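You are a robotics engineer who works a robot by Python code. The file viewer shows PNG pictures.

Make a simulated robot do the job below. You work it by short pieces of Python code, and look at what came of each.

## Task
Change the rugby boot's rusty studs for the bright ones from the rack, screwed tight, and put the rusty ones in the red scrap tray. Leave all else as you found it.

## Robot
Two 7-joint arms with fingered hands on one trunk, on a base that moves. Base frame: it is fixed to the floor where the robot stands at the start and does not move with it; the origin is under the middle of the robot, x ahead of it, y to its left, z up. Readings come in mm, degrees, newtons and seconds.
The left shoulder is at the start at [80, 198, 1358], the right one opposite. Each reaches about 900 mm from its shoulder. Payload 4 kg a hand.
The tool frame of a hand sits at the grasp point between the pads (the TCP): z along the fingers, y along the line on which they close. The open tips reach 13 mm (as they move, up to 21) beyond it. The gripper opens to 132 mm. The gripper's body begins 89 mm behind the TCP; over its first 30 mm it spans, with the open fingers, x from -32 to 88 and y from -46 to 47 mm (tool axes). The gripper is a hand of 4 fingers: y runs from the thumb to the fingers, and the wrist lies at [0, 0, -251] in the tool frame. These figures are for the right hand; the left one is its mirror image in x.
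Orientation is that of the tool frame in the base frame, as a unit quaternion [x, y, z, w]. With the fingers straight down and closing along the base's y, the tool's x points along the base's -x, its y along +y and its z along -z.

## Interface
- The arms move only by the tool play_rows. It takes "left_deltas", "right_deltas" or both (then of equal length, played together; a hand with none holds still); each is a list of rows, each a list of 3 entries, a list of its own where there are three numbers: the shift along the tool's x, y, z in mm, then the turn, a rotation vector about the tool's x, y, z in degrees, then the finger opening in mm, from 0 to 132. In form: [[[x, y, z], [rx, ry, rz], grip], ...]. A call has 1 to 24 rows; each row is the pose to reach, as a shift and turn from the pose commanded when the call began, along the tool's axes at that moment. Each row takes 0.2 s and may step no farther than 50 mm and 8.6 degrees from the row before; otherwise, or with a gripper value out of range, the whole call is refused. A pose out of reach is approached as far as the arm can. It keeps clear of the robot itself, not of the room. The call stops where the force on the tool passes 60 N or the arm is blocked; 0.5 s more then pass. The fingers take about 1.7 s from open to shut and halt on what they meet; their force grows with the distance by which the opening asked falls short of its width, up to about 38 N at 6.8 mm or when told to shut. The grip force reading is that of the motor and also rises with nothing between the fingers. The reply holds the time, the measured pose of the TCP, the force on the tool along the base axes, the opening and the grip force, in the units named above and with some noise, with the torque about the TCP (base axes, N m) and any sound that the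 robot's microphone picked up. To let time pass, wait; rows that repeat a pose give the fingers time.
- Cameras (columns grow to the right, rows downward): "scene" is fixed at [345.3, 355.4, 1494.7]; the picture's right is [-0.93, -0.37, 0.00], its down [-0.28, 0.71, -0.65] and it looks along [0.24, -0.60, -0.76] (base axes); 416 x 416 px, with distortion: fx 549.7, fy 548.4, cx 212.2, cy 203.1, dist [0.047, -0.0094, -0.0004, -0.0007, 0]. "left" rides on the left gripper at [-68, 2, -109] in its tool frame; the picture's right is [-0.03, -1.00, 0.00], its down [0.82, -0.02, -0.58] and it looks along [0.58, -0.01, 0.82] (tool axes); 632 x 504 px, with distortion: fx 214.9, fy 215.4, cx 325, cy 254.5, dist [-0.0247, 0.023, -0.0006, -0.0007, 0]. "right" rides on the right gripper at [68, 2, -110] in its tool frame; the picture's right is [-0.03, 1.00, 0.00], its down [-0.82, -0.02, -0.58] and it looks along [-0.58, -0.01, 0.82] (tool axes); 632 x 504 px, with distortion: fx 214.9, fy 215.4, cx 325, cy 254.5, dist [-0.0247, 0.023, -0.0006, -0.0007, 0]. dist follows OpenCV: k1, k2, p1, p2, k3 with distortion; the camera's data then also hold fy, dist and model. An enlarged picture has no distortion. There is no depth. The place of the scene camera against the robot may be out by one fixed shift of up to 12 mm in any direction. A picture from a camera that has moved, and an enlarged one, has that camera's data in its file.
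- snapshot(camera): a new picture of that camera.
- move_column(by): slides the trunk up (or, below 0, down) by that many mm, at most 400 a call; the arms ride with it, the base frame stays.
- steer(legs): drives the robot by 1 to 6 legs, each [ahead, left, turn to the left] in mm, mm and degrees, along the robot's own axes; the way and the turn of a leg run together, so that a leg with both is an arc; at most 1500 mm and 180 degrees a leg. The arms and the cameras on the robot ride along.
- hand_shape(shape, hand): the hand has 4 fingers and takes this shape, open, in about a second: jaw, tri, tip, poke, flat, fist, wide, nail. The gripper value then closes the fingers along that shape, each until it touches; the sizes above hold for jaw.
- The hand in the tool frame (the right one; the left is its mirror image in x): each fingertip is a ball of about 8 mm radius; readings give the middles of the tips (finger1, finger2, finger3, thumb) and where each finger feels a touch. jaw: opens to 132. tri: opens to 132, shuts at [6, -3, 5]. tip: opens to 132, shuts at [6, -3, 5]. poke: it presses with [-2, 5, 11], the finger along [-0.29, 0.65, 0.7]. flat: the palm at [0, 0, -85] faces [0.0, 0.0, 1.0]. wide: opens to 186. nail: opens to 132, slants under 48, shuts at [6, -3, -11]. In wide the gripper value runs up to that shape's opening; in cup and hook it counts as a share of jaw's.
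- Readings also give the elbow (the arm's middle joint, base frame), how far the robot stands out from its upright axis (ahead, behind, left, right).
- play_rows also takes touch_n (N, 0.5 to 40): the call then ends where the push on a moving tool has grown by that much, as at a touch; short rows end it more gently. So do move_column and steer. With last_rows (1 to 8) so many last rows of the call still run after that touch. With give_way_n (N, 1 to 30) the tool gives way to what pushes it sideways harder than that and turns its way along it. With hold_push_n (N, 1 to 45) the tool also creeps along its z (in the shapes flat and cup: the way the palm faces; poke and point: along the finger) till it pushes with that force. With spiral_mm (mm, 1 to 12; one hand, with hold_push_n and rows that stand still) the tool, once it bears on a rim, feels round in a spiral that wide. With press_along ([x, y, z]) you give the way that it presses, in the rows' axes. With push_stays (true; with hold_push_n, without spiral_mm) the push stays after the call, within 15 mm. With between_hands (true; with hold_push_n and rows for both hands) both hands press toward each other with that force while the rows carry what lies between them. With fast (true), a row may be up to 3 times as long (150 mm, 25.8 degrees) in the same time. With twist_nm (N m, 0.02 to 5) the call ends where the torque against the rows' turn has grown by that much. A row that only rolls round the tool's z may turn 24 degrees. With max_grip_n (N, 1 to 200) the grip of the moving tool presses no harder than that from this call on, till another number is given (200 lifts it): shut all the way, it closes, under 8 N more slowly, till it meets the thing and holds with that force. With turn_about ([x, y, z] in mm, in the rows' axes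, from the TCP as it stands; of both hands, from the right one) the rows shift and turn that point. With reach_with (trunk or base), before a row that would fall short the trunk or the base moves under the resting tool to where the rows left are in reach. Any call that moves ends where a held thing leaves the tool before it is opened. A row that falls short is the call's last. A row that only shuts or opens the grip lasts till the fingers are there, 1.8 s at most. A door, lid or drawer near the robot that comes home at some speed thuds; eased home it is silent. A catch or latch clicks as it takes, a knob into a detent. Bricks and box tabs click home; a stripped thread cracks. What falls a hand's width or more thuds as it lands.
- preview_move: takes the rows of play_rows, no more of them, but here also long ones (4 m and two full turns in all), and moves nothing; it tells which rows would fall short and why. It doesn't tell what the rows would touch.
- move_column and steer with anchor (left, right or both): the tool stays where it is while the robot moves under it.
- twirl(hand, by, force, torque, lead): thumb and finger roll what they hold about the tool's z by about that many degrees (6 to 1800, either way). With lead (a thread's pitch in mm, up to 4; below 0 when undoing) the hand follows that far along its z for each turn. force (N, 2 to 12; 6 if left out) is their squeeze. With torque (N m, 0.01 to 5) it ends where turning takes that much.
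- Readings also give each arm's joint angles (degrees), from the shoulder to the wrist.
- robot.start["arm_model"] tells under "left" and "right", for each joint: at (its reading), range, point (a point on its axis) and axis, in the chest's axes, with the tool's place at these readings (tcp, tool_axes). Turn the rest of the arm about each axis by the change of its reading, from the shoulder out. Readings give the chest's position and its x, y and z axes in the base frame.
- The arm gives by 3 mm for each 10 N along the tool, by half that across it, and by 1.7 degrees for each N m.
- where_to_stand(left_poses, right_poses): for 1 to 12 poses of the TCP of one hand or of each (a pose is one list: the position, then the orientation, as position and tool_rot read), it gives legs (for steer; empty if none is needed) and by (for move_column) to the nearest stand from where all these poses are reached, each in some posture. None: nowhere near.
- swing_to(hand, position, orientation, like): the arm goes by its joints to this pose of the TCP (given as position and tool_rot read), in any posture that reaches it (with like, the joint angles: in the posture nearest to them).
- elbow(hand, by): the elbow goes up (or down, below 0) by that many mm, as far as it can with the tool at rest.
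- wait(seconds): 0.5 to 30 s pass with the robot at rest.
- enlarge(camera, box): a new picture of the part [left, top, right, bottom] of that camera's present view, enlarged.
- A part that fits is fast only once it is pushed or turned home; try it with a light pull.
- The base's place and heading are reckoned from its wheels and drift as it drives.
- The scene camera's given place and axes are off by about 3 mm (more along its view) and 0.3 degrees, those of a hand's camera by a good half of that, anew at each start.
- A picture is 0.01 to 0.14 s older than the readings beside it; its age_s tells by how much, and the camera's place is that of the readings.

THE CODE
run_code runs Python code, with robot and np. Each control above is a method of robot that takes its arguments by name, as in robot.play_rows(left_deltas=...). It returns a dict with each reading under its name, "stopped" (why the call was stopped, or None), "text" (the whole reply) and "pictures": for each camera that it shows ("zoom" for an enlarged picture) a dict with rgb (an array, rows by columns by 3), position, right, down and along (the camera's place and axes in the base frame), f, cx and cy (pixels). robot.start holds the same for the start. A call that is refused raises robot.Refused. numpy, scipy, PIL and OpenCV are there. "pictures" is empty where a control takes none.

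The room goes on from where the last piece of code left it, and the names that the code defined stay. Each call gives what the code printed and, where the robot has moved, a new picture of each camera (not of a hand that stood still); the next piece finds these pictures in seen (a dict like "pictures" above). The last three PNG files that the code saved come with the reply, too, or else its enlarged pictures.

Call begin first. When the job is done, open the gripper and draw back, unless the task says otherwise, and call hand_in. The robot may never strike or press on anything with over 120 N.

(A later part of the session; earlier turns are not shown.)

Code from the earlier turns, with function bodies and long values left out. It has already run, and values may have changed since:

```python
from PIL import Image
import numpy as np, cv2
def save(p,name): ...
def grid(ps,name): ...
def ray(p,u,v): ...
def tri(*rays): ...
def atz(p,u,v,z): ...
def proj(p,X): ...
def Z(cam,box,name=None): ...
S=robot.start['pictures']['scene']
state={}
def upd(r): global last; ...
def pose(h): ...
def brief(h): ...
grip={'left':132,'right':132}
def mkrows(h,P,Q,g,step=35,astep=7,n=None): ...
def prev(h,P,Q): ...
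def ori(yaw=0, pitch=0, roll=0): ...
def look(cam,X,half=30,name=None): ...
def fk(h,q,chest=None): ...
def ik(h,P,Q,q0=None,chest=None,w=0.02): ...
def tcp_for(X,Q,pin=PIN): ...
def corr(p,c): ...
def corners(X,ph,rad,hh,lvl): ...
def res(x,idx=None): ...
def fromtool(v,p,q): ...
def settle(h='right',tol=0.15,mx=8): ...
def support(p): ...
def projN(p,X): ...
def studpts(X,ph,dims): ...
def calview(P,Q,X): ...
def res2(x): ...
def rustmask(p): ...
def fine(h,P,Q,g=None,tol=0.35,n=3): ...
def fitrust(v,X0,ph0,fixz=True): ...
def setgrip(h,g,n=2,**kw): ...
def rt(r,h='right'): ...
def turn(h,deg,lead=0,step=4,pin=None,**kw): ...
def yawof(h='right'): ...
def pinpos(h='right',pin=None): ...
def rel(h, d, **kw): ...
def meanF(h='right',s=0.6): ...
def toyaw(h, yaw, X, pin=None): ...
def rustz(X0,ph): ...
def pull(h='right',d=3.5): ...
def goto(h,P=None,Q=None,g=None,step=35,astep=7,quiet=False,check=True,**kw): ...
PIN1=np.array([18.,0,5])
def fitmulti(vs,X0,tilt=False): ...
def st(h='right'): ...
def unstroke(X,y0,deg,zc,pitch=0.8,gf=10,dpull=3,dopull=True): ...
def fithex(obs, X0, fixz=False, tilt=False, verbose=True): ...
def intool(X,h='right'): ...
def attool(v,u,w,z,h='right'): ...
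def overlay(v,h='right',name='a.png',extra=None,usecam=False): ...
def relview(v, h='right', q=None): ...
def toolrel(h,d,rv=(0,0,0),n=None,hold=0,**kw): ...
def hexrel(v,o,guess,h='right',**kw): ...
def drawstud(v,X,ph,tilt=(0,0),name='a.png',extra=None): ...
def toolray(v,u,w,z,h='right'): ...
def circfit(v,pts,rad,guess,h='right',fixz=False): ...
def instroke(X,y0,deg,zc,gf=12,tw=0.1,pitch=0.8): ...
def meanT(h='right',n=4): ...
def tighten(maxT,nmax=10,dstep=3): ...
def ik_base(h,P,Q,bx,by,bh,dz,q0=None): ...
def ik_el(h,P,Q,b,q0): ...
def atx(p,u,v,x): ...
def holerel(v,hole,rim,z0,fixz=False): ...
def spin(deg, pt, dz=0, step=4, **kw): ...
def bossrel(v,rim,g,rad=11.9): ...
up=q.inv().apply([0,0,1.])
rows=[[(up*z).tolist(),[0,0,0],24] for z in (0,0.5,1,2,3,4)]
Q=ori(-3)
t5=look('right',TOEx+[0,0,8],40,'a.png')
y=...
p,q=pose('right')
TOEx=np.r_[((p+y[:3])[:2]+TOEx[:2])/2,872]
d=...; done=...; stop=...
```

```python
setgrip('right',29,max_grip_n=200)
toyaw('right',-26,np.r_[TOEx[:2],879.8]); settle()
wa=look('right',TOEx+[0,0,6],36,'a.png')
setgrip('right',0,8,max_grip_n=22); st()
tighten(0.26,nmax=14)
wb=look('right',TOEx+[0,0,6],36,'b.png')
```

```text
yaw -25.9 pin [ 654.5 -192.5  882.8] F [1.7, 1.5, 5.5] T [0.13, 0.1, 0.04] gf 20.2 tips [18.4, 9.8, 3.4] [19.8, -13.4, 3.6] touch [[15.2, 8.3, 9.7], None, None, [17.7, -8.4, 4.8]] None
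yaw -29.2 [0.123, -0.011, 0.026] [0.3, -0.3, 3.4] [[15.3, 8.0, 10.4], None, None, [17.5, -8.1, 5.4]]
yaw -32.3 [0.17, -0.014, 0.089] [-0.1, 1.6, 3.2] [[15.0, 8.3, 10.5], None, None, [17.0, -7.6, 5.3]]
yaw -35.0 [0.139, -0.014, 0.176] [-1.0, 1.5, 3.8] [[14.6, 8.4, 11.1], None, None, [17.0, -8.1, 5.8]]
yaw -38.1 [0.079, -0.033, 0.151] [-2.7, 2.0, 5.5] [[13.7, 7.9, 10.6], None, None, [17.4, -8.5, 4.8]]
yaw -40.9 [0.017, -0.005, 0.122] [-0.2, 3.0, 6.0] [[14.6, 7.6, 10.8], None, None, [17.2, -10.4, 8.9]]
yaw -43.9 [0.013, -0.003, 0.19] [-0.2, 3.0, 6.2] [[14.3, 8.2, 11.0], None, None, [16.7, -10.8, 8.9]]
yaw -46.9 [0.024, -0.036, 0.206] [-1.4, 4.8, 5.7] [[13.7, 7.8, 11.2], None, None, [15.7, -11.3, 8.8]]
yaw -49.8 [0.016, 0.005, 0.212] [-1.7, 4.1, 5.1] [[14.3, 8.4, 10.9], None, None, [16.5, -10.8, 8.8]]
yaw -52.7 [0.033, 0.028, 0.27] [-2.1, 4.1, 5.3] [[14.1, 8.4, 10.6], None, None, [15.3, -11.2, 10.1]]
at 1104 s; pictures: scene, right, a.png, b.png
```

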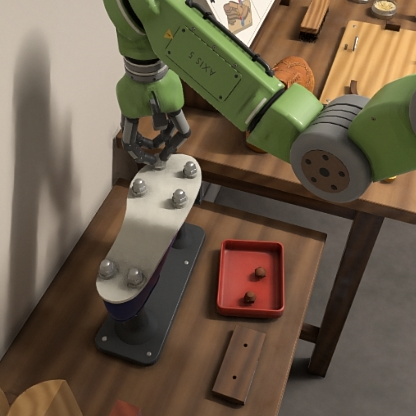

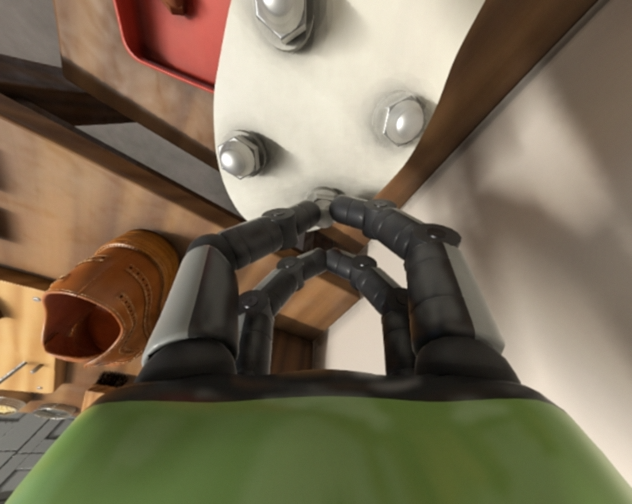

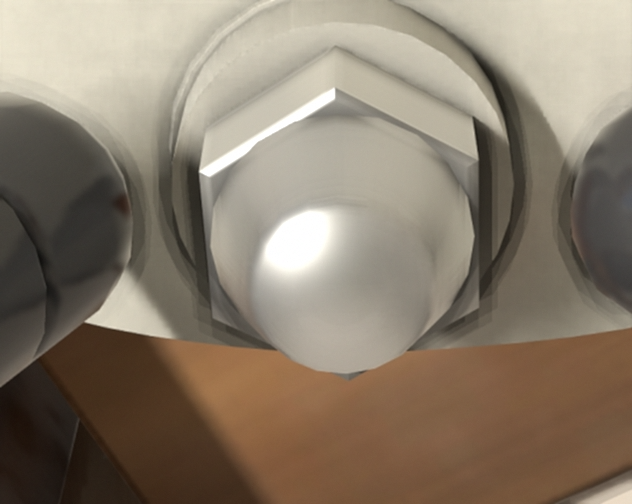

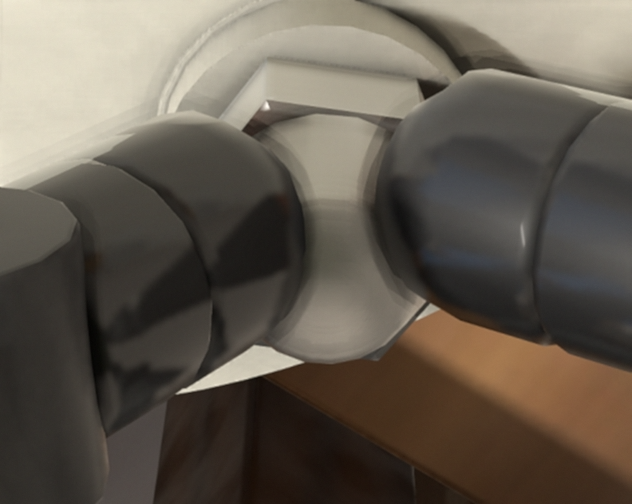

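```python
qq=ori(-26)
yy=fithex([(relview(wa,q=qq),[(335,46,0),(475,118,0),(206,130,0),(335,89,1),(479,165,1),(199,174,1),(212,320,1),(479,305,1),(349,381,1)])],qq.apply([18,0,13.])); print('before grip',qq.inv().apply(yy[:3]))
setgrip('right',29,max_grip_n=200)
toyaw('right',-32,np.r_[TOEx[:2],879.5]); settle(); st()
wa=look('right',TOEx+[0,0,6],36,'a.png')
```

```text
[-14.6   6.7 -13.6  35.1   0.    0. ] rms 0.11
before grip [16.1 -0.4 13.6]
yaw -32.2 pin [ 654.6 -194.5  879. ] F [0.4, -0.2, -0.2] T [0.0, 0.02, -0.03] gf 0.1 tips [18.6, 23.5, 4.9] [19.4, -22.9, 5.2] touch None None
at 1111 s; pictures: scene, right, a.png
```

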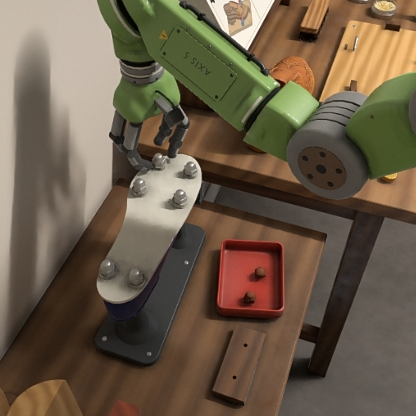

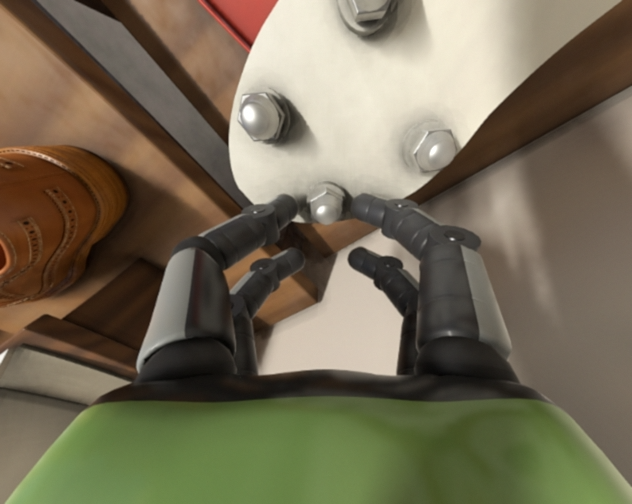

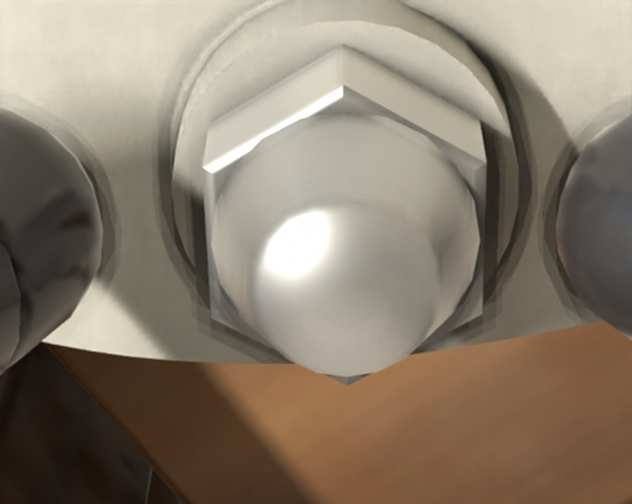

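```python
s_,y=hexrel(wa,[(345,44,0),(481,121,0),(211,126,0),(344,86,1),(487,166,1),(203,170,1),(212,319,1),(484,313,1),(348,385,1)],[18,0,13.])
toolrel('right',s_-[18.3,0,12.3],n=1,hold=1); settle(); st()
setgrip('right',0,6,max_grip_n=7); st()
setgrip('right',0,6,max_grip_n=18); st()
wb=look('right',TOEx+[0,0,6],36,'b.png')
```

```text
stud in tool [17.6  1.1 12.5] phase 27.4 tilt [0. 0.]
yaw -32.2 pin [ 656.2 -194.5  878.7] F [-0.6, 0.7, 0.2] T [0.01, 0.0, -0.01] gf 0.0 tips [18.6, 23.5, 4.9] [19.4, -22.9, 5.2] touch None None
yaw -32.2 pin [ 656.5 -194.6  878.4] F [0.0, 1.4, -0.7] T [0.04, -0.01, -0.03] gf 6.7 tips [17.8, 13.6, 4.9] [17.9, -14.6, 4.4] touch [[18.2, 8.6, 5.5], None, None, [17.9, -9.0, 4.8]] None
yaw -32.2 pin [ 656.4 -194.8  878.4] F [-0.5, -0.2, 1.1] T [0.0, -0.05, -0.02] gf 18.6 tips [17.8, 13.6, 4.9] [18.1, -13.1, 5.7] touch [[18.6, 8.7, 6.2], None, None, [17.9, -8.6, 4.7]] None
at 1116 s; pictures: scene, right, b.png
```

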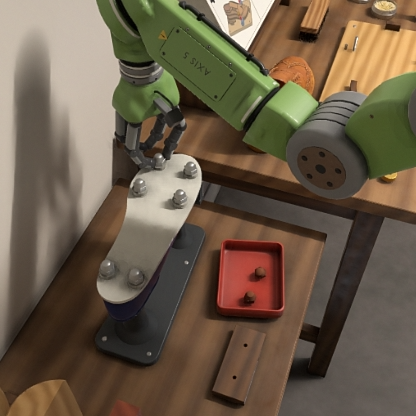

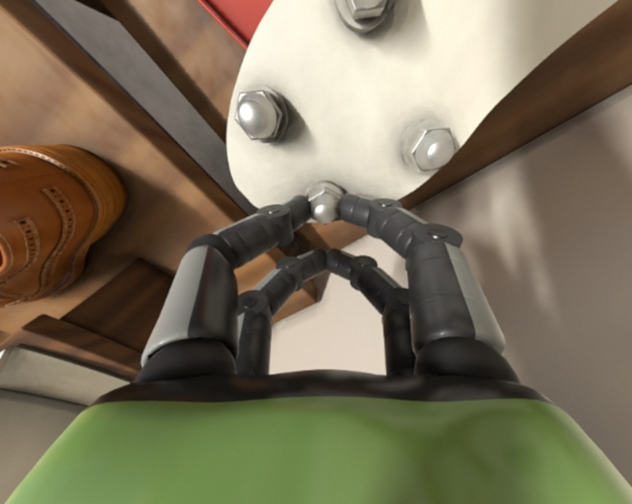

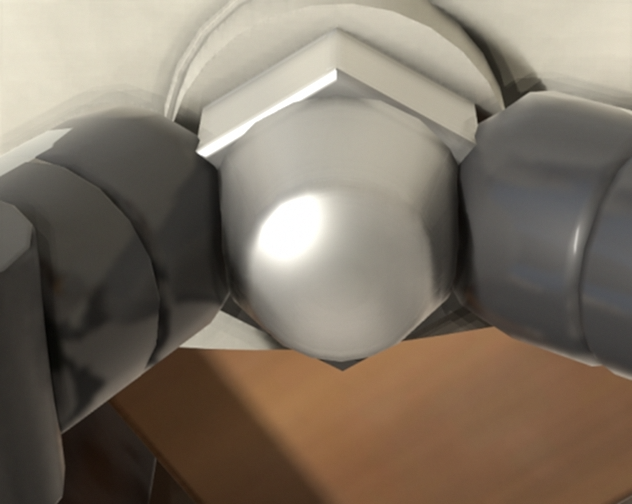

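```python
rel('right',[0,0,0.7],n=1,hold=1)
setgrip('right',0,4,max_grip_n=22); st()
tighten(0.26,nmax=7)
wb=look('right',TOEx+[0,0,6],36,'b.png')
```

```text
yaw -32.2 pin [ 656.4 -194.8  878.4] F [-1.2, 0.7, -0.3] T [0.01, -0.04, 0.0] gf 22.3 tips [17.8, 13.6, 4.9] [18.1, -13.1, 5.7] touch [[18.1, 8.5, 5.6], None, None, [18.2, -8.8, 4.5]] None
yaw -34.9 [0.025, -0.061, 0.06] [-1.3, -0.2, -1.0] [[18.2, 9.3, 6.6], None, None, [18.8, -9.2, 5.4]]
yaw -37.9 [0.03, -0.064, 0.122] [-0.8, 0.6, -2.1] [[18.0, 9.2, 6.4], None, None, [18.1, -9.6, 5.2]]
yaw -40.7 [0.009, -0.073, 0.162] [-0.4, -2.2, 0.2] [[18.2, 8.5, 5.7], None, None, [18.2, -8.5, 4.8]]
yaw -43.5 [0.032, -0.06, 0.247] [0.3, -1.7, -0.5] [[18.1, 8.7, 5.5], None, None, [18.2, -10.5, 4.4]]
yaw -46.2 [0.005, -0.038, 0.306] [-2.2, -2.2, -0.8] [[18.2, 9.9, 6.3], None, None, [18.5, -9.6, 4.9]]
at 1127 s; pictures: scene, right, b.png
```

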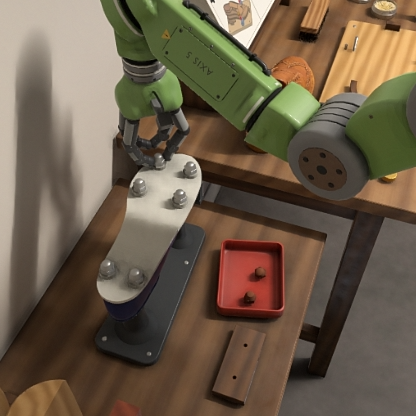

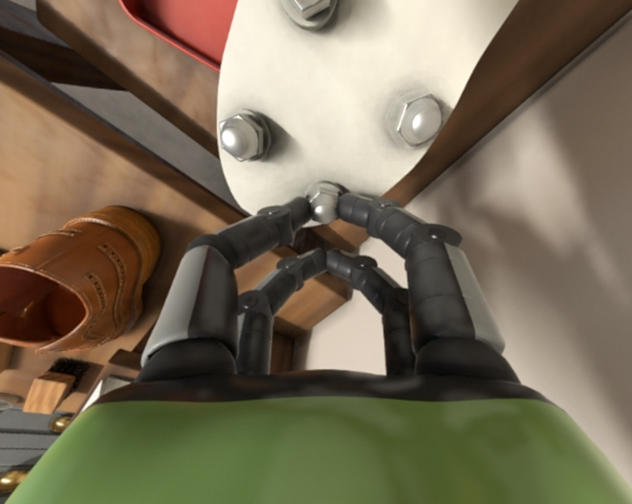

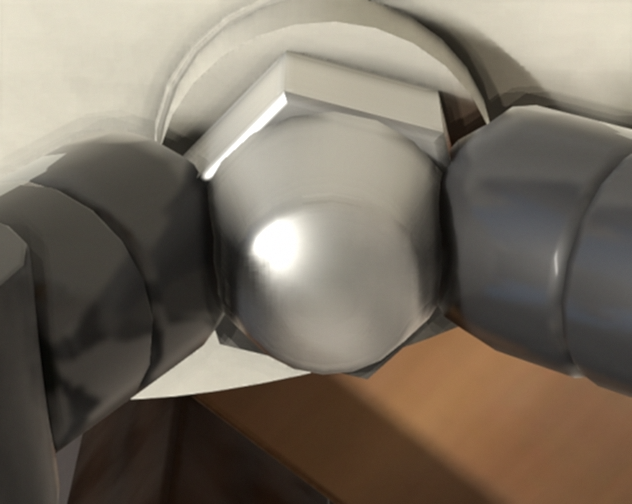

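```python
setgrip('right',29,max_grip_n=200); st()
rel('right',[0,0,45],n=5)
goto('right',[590,-194,925],ori(0,33),g=80); settle()
f1=look('right',[630,-194,876],48,'a.png')
goto('right',[540,-90,930],ori(0,30),quiet=True)
goto('right',[530,5,905],ori(0,33)); settle()
f2=look('right',[615,5,858],48,'b.png')
```

```text
yaw -46.8 pin [ 656.4 -193.4  878. ] F [-0.3, -0.5, -1.1] T [0.02, 0.0, 0.0] gf 0.0 tips [18.1, 23.5, 5.4] [18.3, -23.7, 4.8] touch None None
right t 1133.3 pos [ 589.7 -193.9  926.3] z [0.545, -0.004, -0.839] y [0.001, 1.0, -0.004] F [0.2, 0.2, -0.2] T [-0.02, -0.03, -0.02] w 79.8 gf 0.0 stopped None
Traceback (most recent call last):
  File "code109", line 6, in <module>
    goto('right',[540,-90,930],ori(0,30),quiet=True)
    ~~~~^^^^^^^^^^^^^^^^^^^^^^^^^^^^^^^^^^^^^^^^^^^^
  File "code40", line 8, in goto
    if 'every row is in reach' not in t: raise RuntimeError(t)
                                         ^^^^^^^^^^^^^^^^^^^^^
RuntimeError: right hand would fall short: row 5, 6, 7, 8 (row 5: the arm would meet the robot's body; short by 4.0 mm and 0.0 degrees; the last pose is in reach with the trunk moved by -50.0 mm; with reach_with the robot looks for a place from which the rows are in reach)
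right fingertips at the last pose, as now bent (base frame): [[528.0, -42.0, 915.0], [559.0, -42.0, 933.0], [559.0, -138.0, 934.0], [528.0, -138.0, 915.0]]
at 1135 s; pictures: scene, right, a.png
```

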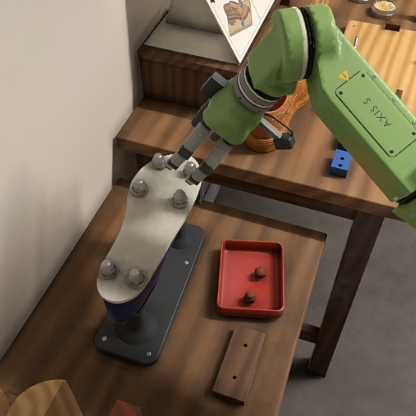

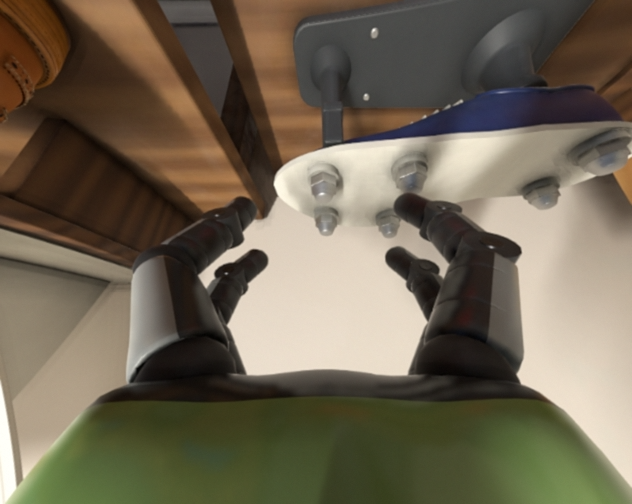

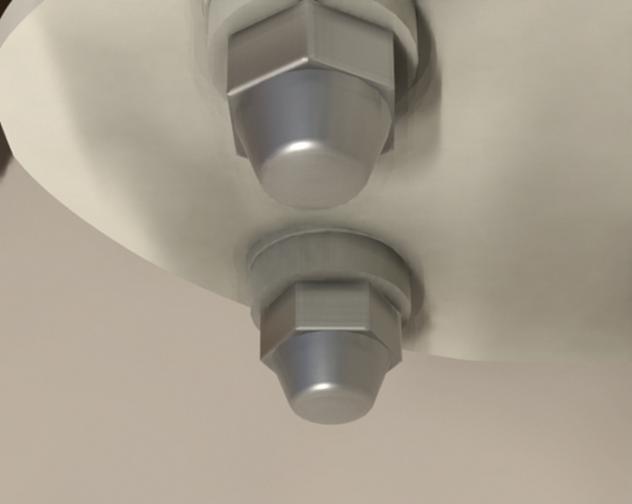

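```python
f2=Z('right',[512,120,632,216],'b.png')
goto('right',[600,-194,1000],ori(0,12),g=100)
r=upd(robot.steer(legs=[[-108,0,0]])); print(r['stopped'],r['robot x, y, heading'],r['right_position'],r['left_position'])
```

```text
right t 1135.6 pos [ 600.  -193.8  997.5] z [0.209, 0.002, -0.978] y [0.002, 1.0, 0.002] F [-0.5, -0.1, -0.2] T [0.02, 0.04, 0.03] w 99.1 gf 0.1 stopped None
None [-2.6, 2.8, 24.7] [501.2, -243.1, 999.3] [176.6, 314.5, 899.9]
at 1137 s; pictures: scene, right, left, b.png
```

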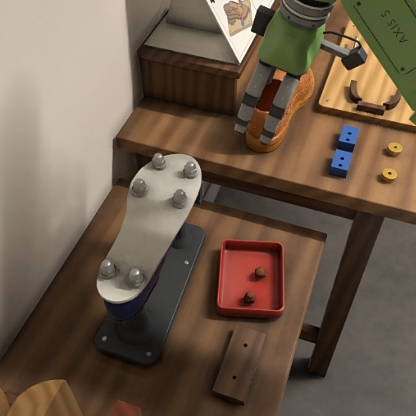

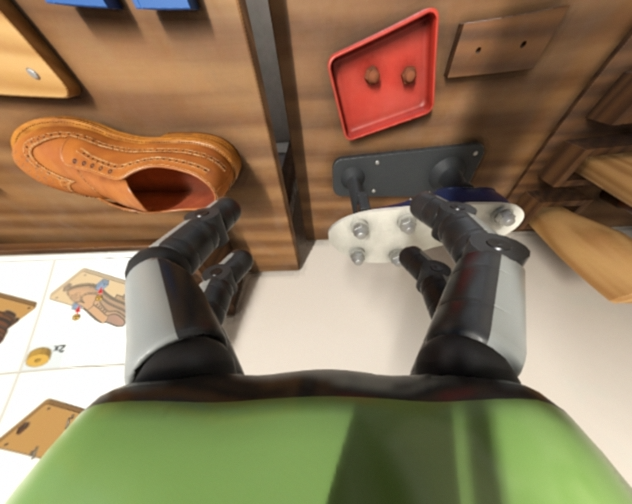

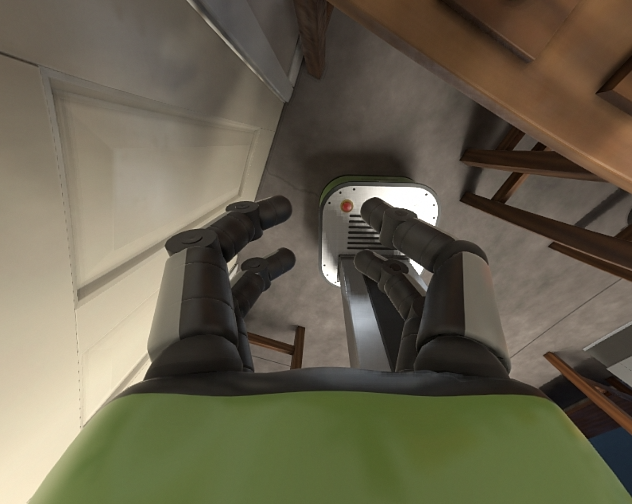

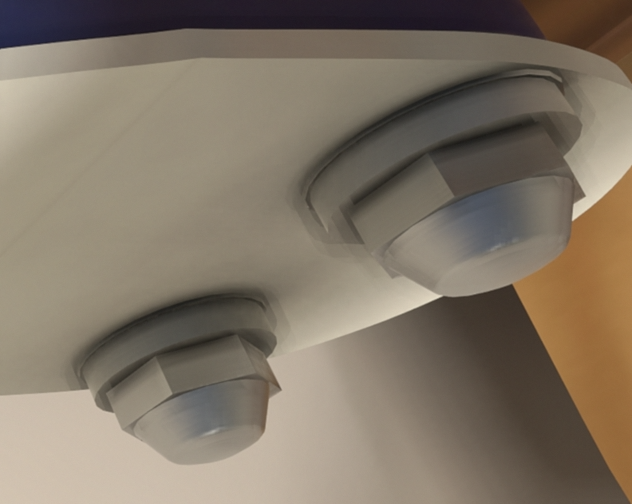

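```python
try: goto('right',[430,-190,1000],ori(0,0),g=132)
except RuntimeError as e: print(e); setgrip('right',132)
setgrip('left',132); upd(robot.wait(seconds=2))
F=robot.snapshot(camera='scene')['pictures']['scene']
Image.fromarray(np.hstack([S['rgb'],F['rgb']])).resize((1664,832),Image.LANCZOS).save('a.png')
Z('scene',[80,135,300,355],'b.png'); print(state['left_gripper_width'],state['right_gripper_width'],state['left_ft_force'],state['right_ft_force'],last.get('left_touch'),last.get('right_touch'))
```

```text
right hand would fall short: row 5, 6, 7, 8 (row 5: the arm would meet the robot's body; short by 11.0 mm and 2.0 degrees; the last pose is in reach with the trunk moved by 50.0 mm; with reach_with the robot looks for a place from which the rows are in reach)
right fingertips at the last pose, as now bent (base frame): [[412.0, -130.0, 993.0], [448.0, -130.0, 993.0], [448.0, -245.0, 994.0], [412.0, -245.0, 993.0]]
132.1 132.3 [0.1, -0.3, 0.4] [-0.4, -0.3, 0.0] None None
at 1143 s; pictures: scene, right, left, a.png, b.png
```

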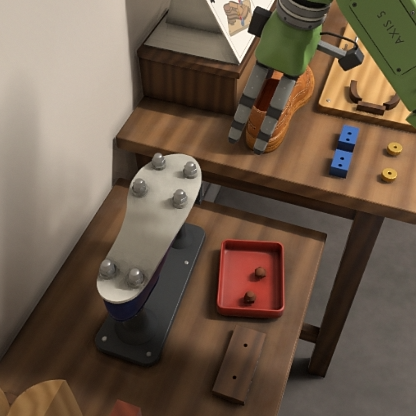

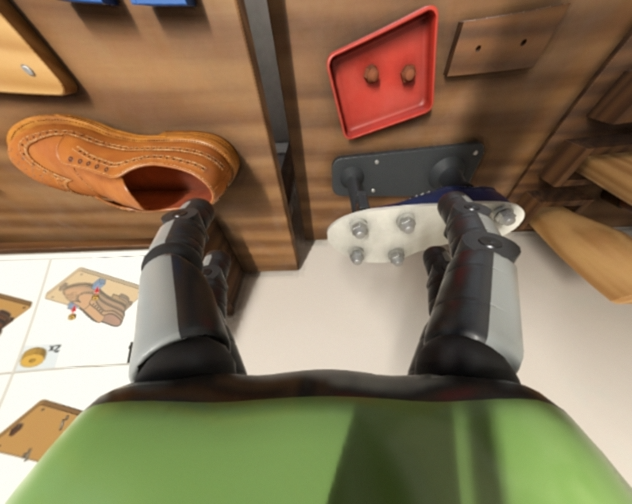

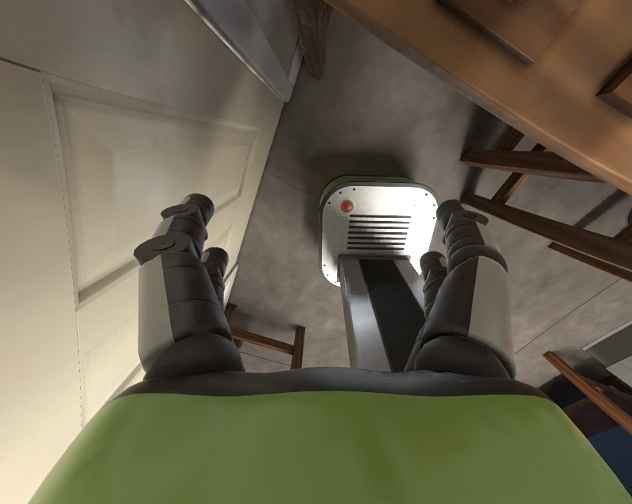

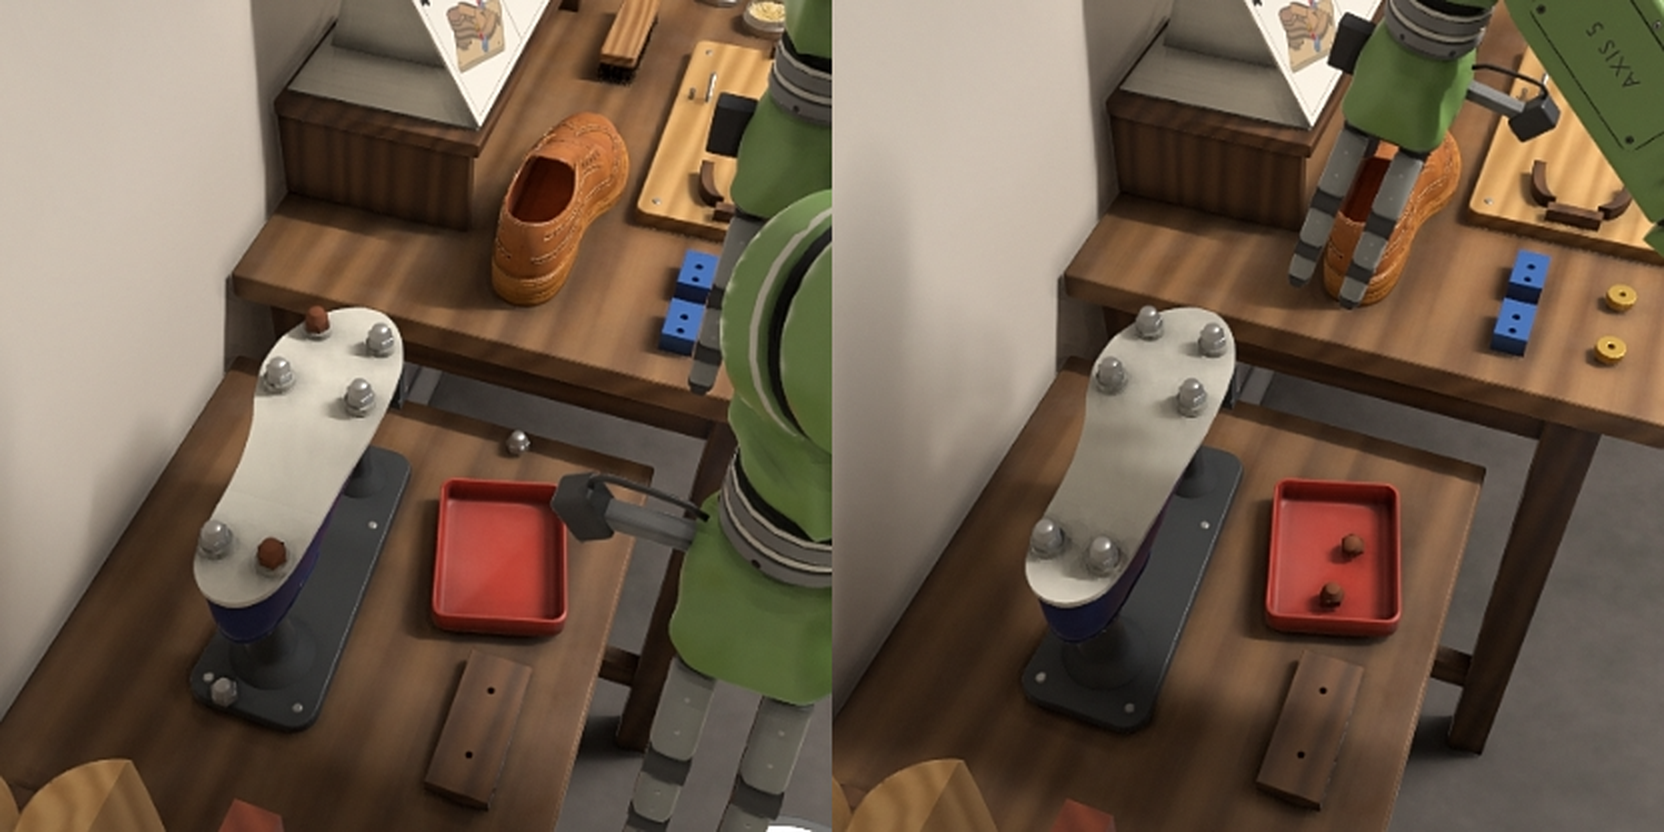

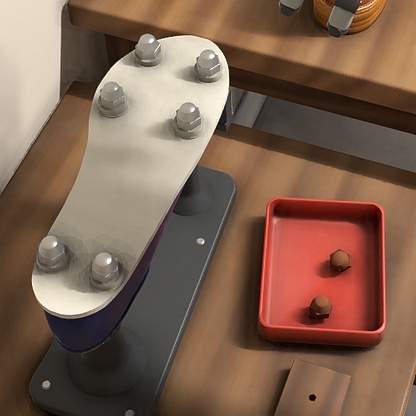

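Request:
hand_in()

```text
Handed in.
```

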